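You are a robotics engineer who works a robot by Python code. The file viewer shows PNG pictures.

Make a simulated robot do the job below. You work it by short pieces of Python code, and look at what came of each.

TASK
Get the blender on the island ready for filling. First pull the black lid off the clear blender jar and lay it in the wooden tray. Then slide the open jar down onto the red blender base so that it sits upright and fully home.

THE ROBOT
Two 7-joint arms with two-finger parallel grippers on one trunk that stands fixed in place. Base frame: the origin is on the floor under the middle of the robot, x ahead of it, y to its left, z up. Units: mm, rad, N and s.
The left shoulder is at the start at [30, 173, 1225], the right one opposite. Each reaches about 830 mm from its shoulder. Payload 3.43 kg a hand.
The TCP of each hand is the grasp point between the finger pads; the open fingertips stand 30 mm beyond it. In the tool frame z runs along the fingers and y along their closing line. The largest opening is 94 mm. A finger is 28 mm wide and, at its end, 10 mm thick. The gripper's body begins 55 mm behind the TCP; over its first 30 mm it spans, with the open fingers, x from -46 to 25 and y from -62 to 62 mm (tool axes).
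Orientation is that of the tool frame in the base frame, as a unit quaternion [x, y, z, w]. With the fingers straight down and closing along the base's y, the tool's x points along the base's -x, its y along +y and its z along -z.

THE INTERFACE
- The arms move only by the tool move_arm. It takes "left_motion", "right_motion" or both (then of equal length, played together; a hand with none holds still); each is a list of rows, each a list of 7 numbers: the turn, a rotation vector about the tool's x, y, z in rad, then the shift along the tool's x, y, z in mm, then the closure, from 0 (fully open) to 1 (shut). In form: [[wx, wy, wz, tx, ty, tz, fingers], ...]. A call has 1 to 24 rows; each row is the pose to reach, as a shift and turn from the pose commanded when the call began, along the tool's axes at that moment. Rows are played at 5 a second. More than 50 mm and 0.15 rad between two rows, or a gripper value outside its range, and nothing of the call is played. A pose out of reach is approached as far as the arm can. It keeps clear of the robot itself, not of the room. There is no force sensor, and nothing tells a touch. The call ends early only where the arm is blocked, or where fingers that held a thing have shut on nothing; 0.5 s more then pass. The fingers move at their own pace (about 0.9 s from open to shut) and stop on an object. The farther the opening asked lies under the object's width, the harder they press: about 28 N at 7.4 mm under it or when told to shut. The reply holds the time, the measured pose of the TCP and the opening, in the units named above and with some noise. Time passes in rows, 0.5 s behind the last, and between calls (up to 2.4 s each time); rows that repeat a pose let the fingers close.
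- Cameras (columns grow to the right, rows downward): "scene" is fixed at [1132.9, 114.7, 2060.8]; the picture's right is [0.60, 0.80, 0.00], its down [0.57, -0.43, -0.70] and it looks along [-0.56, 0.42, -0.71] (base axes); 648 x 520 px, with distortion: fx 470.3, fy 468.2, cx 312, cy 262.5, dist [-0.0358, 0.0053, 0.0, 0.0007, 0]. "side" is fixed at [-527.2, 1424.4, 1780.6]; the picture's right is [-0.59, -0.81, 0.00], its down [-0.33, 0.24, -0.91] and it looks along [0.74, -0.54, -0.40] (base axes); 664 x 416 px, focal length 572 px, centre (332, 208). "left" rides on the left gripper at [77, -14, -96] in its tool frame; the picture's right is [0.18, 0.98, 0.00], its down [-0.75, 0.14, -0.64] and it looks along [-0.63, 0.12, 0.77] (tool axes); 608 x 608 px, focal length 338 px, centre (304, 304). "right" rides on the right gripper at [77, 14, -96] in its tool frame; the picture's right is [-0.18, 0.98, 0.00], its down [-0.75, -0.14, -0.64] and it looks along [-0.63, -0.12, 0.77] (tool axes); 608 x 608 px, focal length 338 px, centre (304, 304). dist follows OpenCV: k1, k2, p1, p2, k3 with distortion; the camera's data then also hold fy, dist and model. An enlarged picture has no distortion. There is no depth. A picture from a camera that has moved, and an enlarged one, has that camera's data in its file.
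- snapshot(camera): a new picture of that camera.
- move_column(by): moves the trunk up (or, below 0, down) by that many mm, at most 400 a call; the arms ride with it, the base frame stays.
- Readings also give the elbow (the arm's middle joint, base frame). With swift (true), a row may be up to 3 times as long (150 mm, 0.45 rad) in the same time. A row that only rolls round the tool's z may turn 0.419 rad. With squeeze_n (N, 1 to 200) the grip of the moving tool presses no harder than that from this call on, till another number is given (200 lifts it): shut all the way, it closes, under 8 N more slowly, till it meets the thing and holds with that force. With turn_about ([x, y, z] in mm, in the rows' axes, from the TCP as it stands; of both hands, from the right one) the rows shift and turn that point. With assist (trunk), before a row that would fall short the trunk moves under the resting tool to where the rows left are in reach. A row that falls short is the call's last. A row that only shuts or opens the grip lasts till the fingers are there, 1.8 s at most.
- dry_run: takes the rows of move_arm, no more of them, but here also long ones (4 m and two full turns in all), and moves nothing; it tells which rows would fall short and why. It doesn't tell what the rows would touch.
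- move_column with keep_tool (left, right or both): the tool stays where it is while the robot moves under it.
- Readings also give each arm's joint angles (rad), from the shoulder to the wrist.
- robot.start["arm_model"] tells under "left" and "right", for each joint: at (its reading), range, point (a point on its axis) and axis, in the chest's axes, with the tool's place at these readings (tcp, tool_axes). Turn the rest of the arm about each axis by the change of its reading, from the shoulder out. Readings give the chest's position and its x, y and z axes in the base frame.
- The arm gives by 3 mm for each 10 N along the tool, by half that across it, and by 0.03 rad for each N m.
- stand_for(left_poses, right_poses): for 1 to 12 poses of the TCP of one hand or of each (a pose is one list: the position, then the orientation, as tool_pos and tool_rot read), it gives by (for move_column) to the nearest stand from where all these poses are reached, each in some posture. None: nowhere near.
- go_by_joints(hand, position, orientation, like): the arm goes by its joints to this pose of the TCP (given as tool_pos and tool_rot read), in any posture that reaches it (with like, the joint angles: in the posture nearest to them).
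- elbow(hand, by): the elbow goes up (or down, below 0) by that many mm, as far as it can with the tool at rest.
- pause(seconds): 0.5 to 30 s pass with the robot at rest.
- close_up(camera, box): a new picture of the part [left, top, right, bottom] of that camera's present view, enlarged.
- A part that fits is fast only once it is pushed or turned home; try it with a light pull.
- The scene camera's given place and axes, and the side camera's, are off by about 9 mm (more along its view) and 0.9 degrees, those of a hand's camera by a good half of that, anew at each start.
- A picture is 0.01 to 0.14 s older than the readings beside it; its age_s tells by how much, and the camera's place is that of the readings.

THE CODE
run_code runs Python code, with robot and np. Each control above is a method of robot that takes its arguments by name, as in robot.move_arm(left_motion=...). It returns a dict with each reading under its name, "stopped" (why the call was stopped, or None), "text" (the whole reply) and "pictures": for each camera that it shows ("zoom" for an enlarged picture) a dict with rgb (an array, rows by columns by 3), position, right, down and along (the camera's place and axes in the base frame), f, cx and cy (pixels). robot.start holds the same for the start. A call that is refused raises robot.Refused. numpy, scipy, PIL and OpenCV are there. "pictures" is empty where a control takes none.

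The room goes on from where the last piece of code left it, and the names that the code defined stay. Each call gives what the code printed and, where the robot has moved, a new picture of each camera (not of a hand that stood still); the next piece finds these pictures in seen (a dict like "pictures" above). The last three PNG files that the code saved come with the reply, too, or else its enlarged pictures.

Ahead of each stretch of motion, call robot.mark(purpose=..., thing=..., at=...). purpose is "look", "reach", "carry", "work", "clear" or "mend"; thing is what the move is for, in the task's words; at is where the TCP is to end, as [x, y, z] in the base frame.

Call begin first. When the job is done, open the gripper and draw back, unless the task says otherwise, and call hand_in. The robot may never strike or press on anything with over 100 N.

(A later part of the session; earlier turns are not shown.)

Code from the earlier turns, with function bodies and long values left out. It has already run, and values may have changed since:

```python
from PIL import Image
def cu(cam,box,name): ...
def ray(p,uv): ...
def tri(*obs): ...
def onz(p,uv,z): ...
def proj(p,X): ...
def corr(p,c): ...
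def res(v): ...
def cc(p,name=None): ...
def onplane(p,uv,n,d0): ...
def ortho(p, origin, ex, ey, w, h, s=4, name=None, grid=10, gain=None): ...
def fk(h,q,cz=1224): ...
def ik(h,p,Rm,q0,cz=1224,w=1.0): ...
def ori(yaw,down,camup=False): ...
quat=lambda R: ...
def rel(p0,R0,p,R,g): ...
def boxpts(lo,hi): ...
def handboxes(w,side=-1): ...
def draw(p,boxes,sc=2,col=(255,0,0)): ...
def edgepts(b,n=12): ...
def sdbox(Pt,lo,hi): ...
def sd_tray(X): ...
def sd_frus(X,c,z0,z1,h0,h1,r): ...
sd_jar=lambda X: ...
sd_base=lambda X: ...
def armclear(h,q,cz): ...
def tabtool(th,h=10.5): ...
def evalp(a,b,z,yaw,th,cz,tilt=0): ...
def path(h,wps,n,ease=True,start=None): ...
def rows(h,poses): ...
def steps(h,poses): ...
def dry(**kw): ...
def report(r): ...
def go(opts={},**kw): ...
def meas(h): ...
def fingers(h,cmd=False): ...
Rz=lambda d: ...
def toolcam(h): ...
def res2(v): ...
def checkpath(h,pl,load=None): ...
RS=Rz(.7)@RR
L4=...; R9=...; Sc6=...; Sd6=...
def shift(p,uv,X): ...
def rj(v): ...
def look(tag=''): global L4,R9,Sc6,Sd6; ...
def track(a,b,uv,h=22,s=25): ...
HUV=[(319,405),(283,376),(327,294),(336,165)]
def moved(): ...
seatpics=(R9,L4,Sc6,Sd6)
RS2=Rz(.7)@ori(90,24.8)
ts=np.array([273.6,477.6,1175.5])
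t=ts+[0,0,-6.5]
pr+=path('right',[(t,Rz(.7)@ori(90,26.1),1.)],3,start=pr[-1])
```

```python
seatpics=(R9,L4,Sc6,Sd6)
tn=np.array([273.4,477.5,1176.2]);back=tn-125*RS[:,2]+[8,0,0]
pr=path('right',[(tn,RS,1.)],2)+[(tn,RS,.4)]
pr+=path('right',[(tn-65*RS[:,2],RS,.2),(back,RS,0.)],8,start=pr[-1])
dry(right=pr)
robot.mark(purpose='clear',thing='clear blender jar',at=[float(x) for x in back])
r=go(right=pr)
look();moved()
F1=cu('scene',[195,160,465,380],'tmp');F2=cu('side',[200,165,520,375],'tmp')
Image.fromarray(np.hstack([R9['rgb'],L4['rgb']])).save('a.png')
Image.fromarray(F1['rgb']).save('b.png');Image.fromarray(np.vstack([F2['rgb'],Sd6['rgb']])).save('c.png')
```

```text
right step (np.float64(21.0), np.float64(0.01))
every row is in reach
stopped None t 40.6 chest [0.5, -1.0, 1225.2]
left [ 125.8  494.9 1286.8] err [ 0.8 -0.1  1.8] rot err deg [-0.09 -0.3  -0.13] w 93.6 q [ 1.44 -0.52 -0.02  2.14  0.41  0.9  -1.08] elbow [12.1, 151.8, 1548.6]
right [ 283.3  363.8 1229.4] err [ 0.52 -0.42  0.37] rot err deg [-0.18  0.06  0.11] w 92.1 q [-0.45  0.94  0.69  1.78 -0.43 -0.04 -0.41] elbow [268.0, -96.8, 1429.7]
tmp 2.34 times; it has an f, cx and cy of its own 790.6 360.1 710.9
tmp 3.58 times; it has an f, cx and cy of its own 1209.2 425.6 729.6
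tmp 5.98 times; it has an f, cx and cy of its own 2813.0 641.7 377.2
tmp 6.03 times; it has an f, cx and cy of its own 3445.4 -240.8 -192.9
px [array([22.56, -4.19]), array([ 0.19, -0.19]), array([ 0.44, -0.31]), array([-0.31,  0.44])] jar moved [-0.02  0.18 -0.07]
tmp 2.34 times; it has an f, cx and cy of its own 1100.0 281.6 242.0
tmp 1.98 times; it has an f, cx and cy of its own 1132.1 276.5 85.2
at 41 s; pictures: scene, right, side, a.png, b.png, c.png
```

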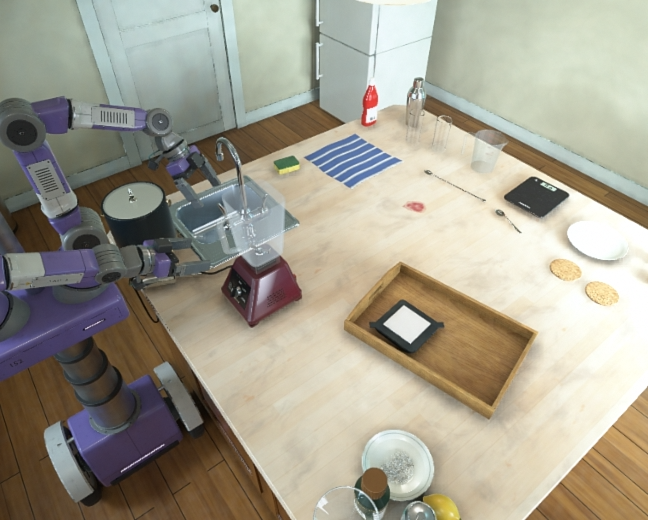

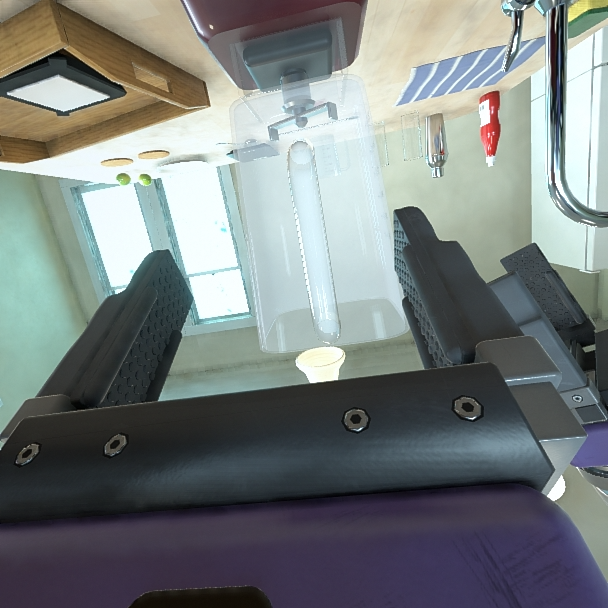

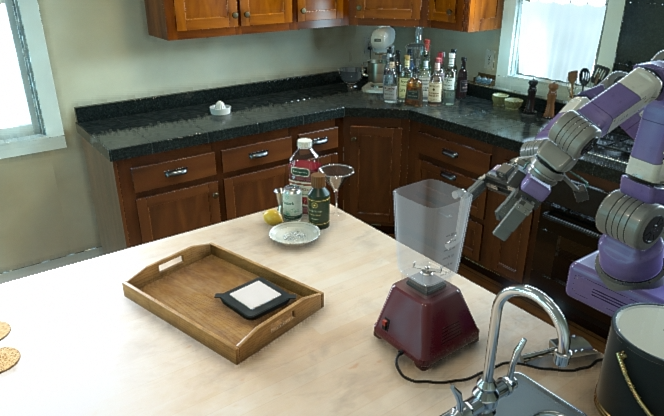

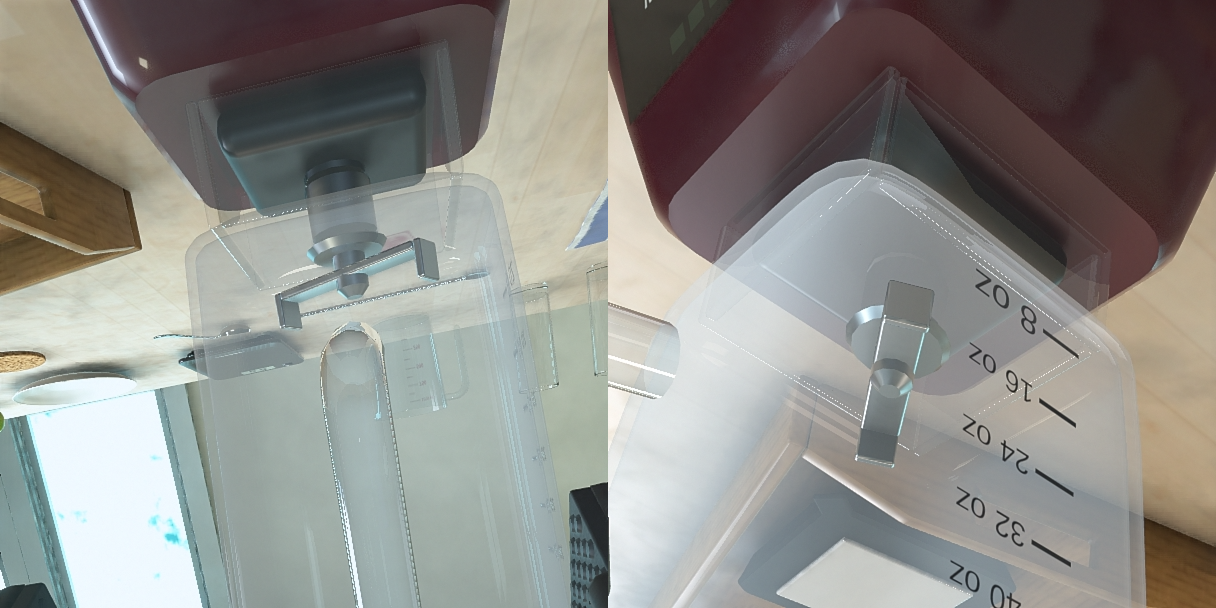

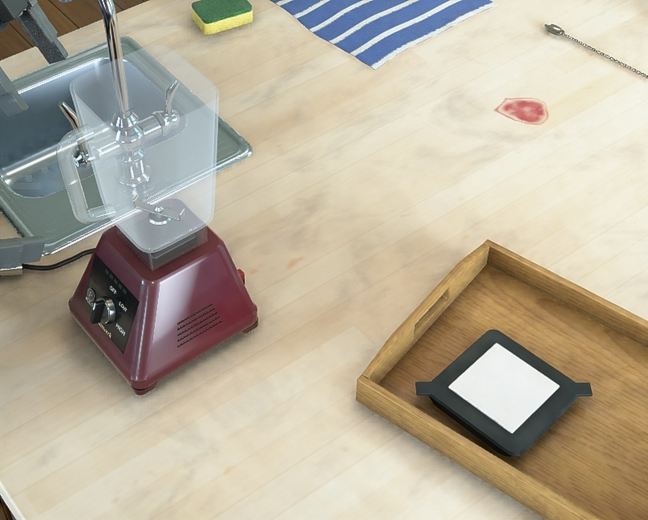

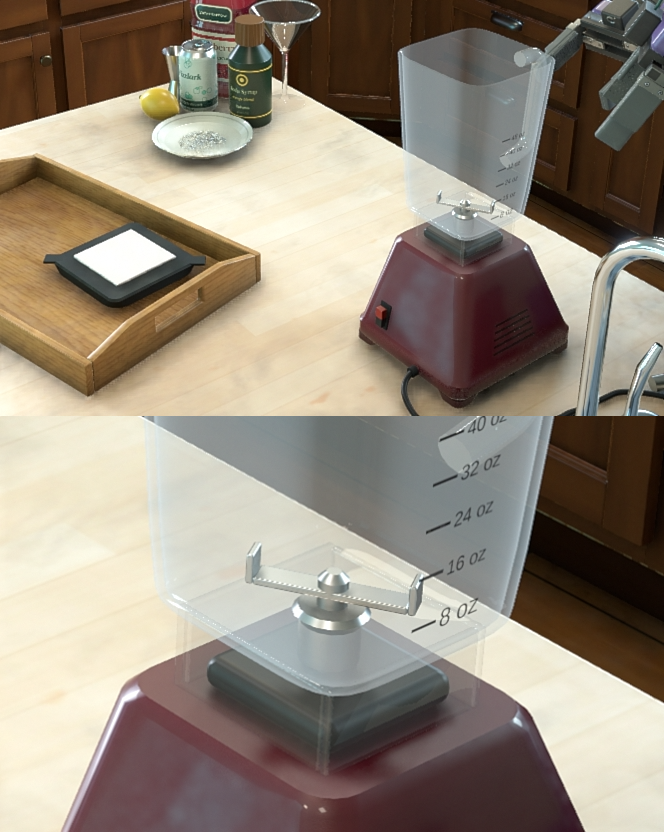

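Request:
hand_in()

```text
Handed in.
```

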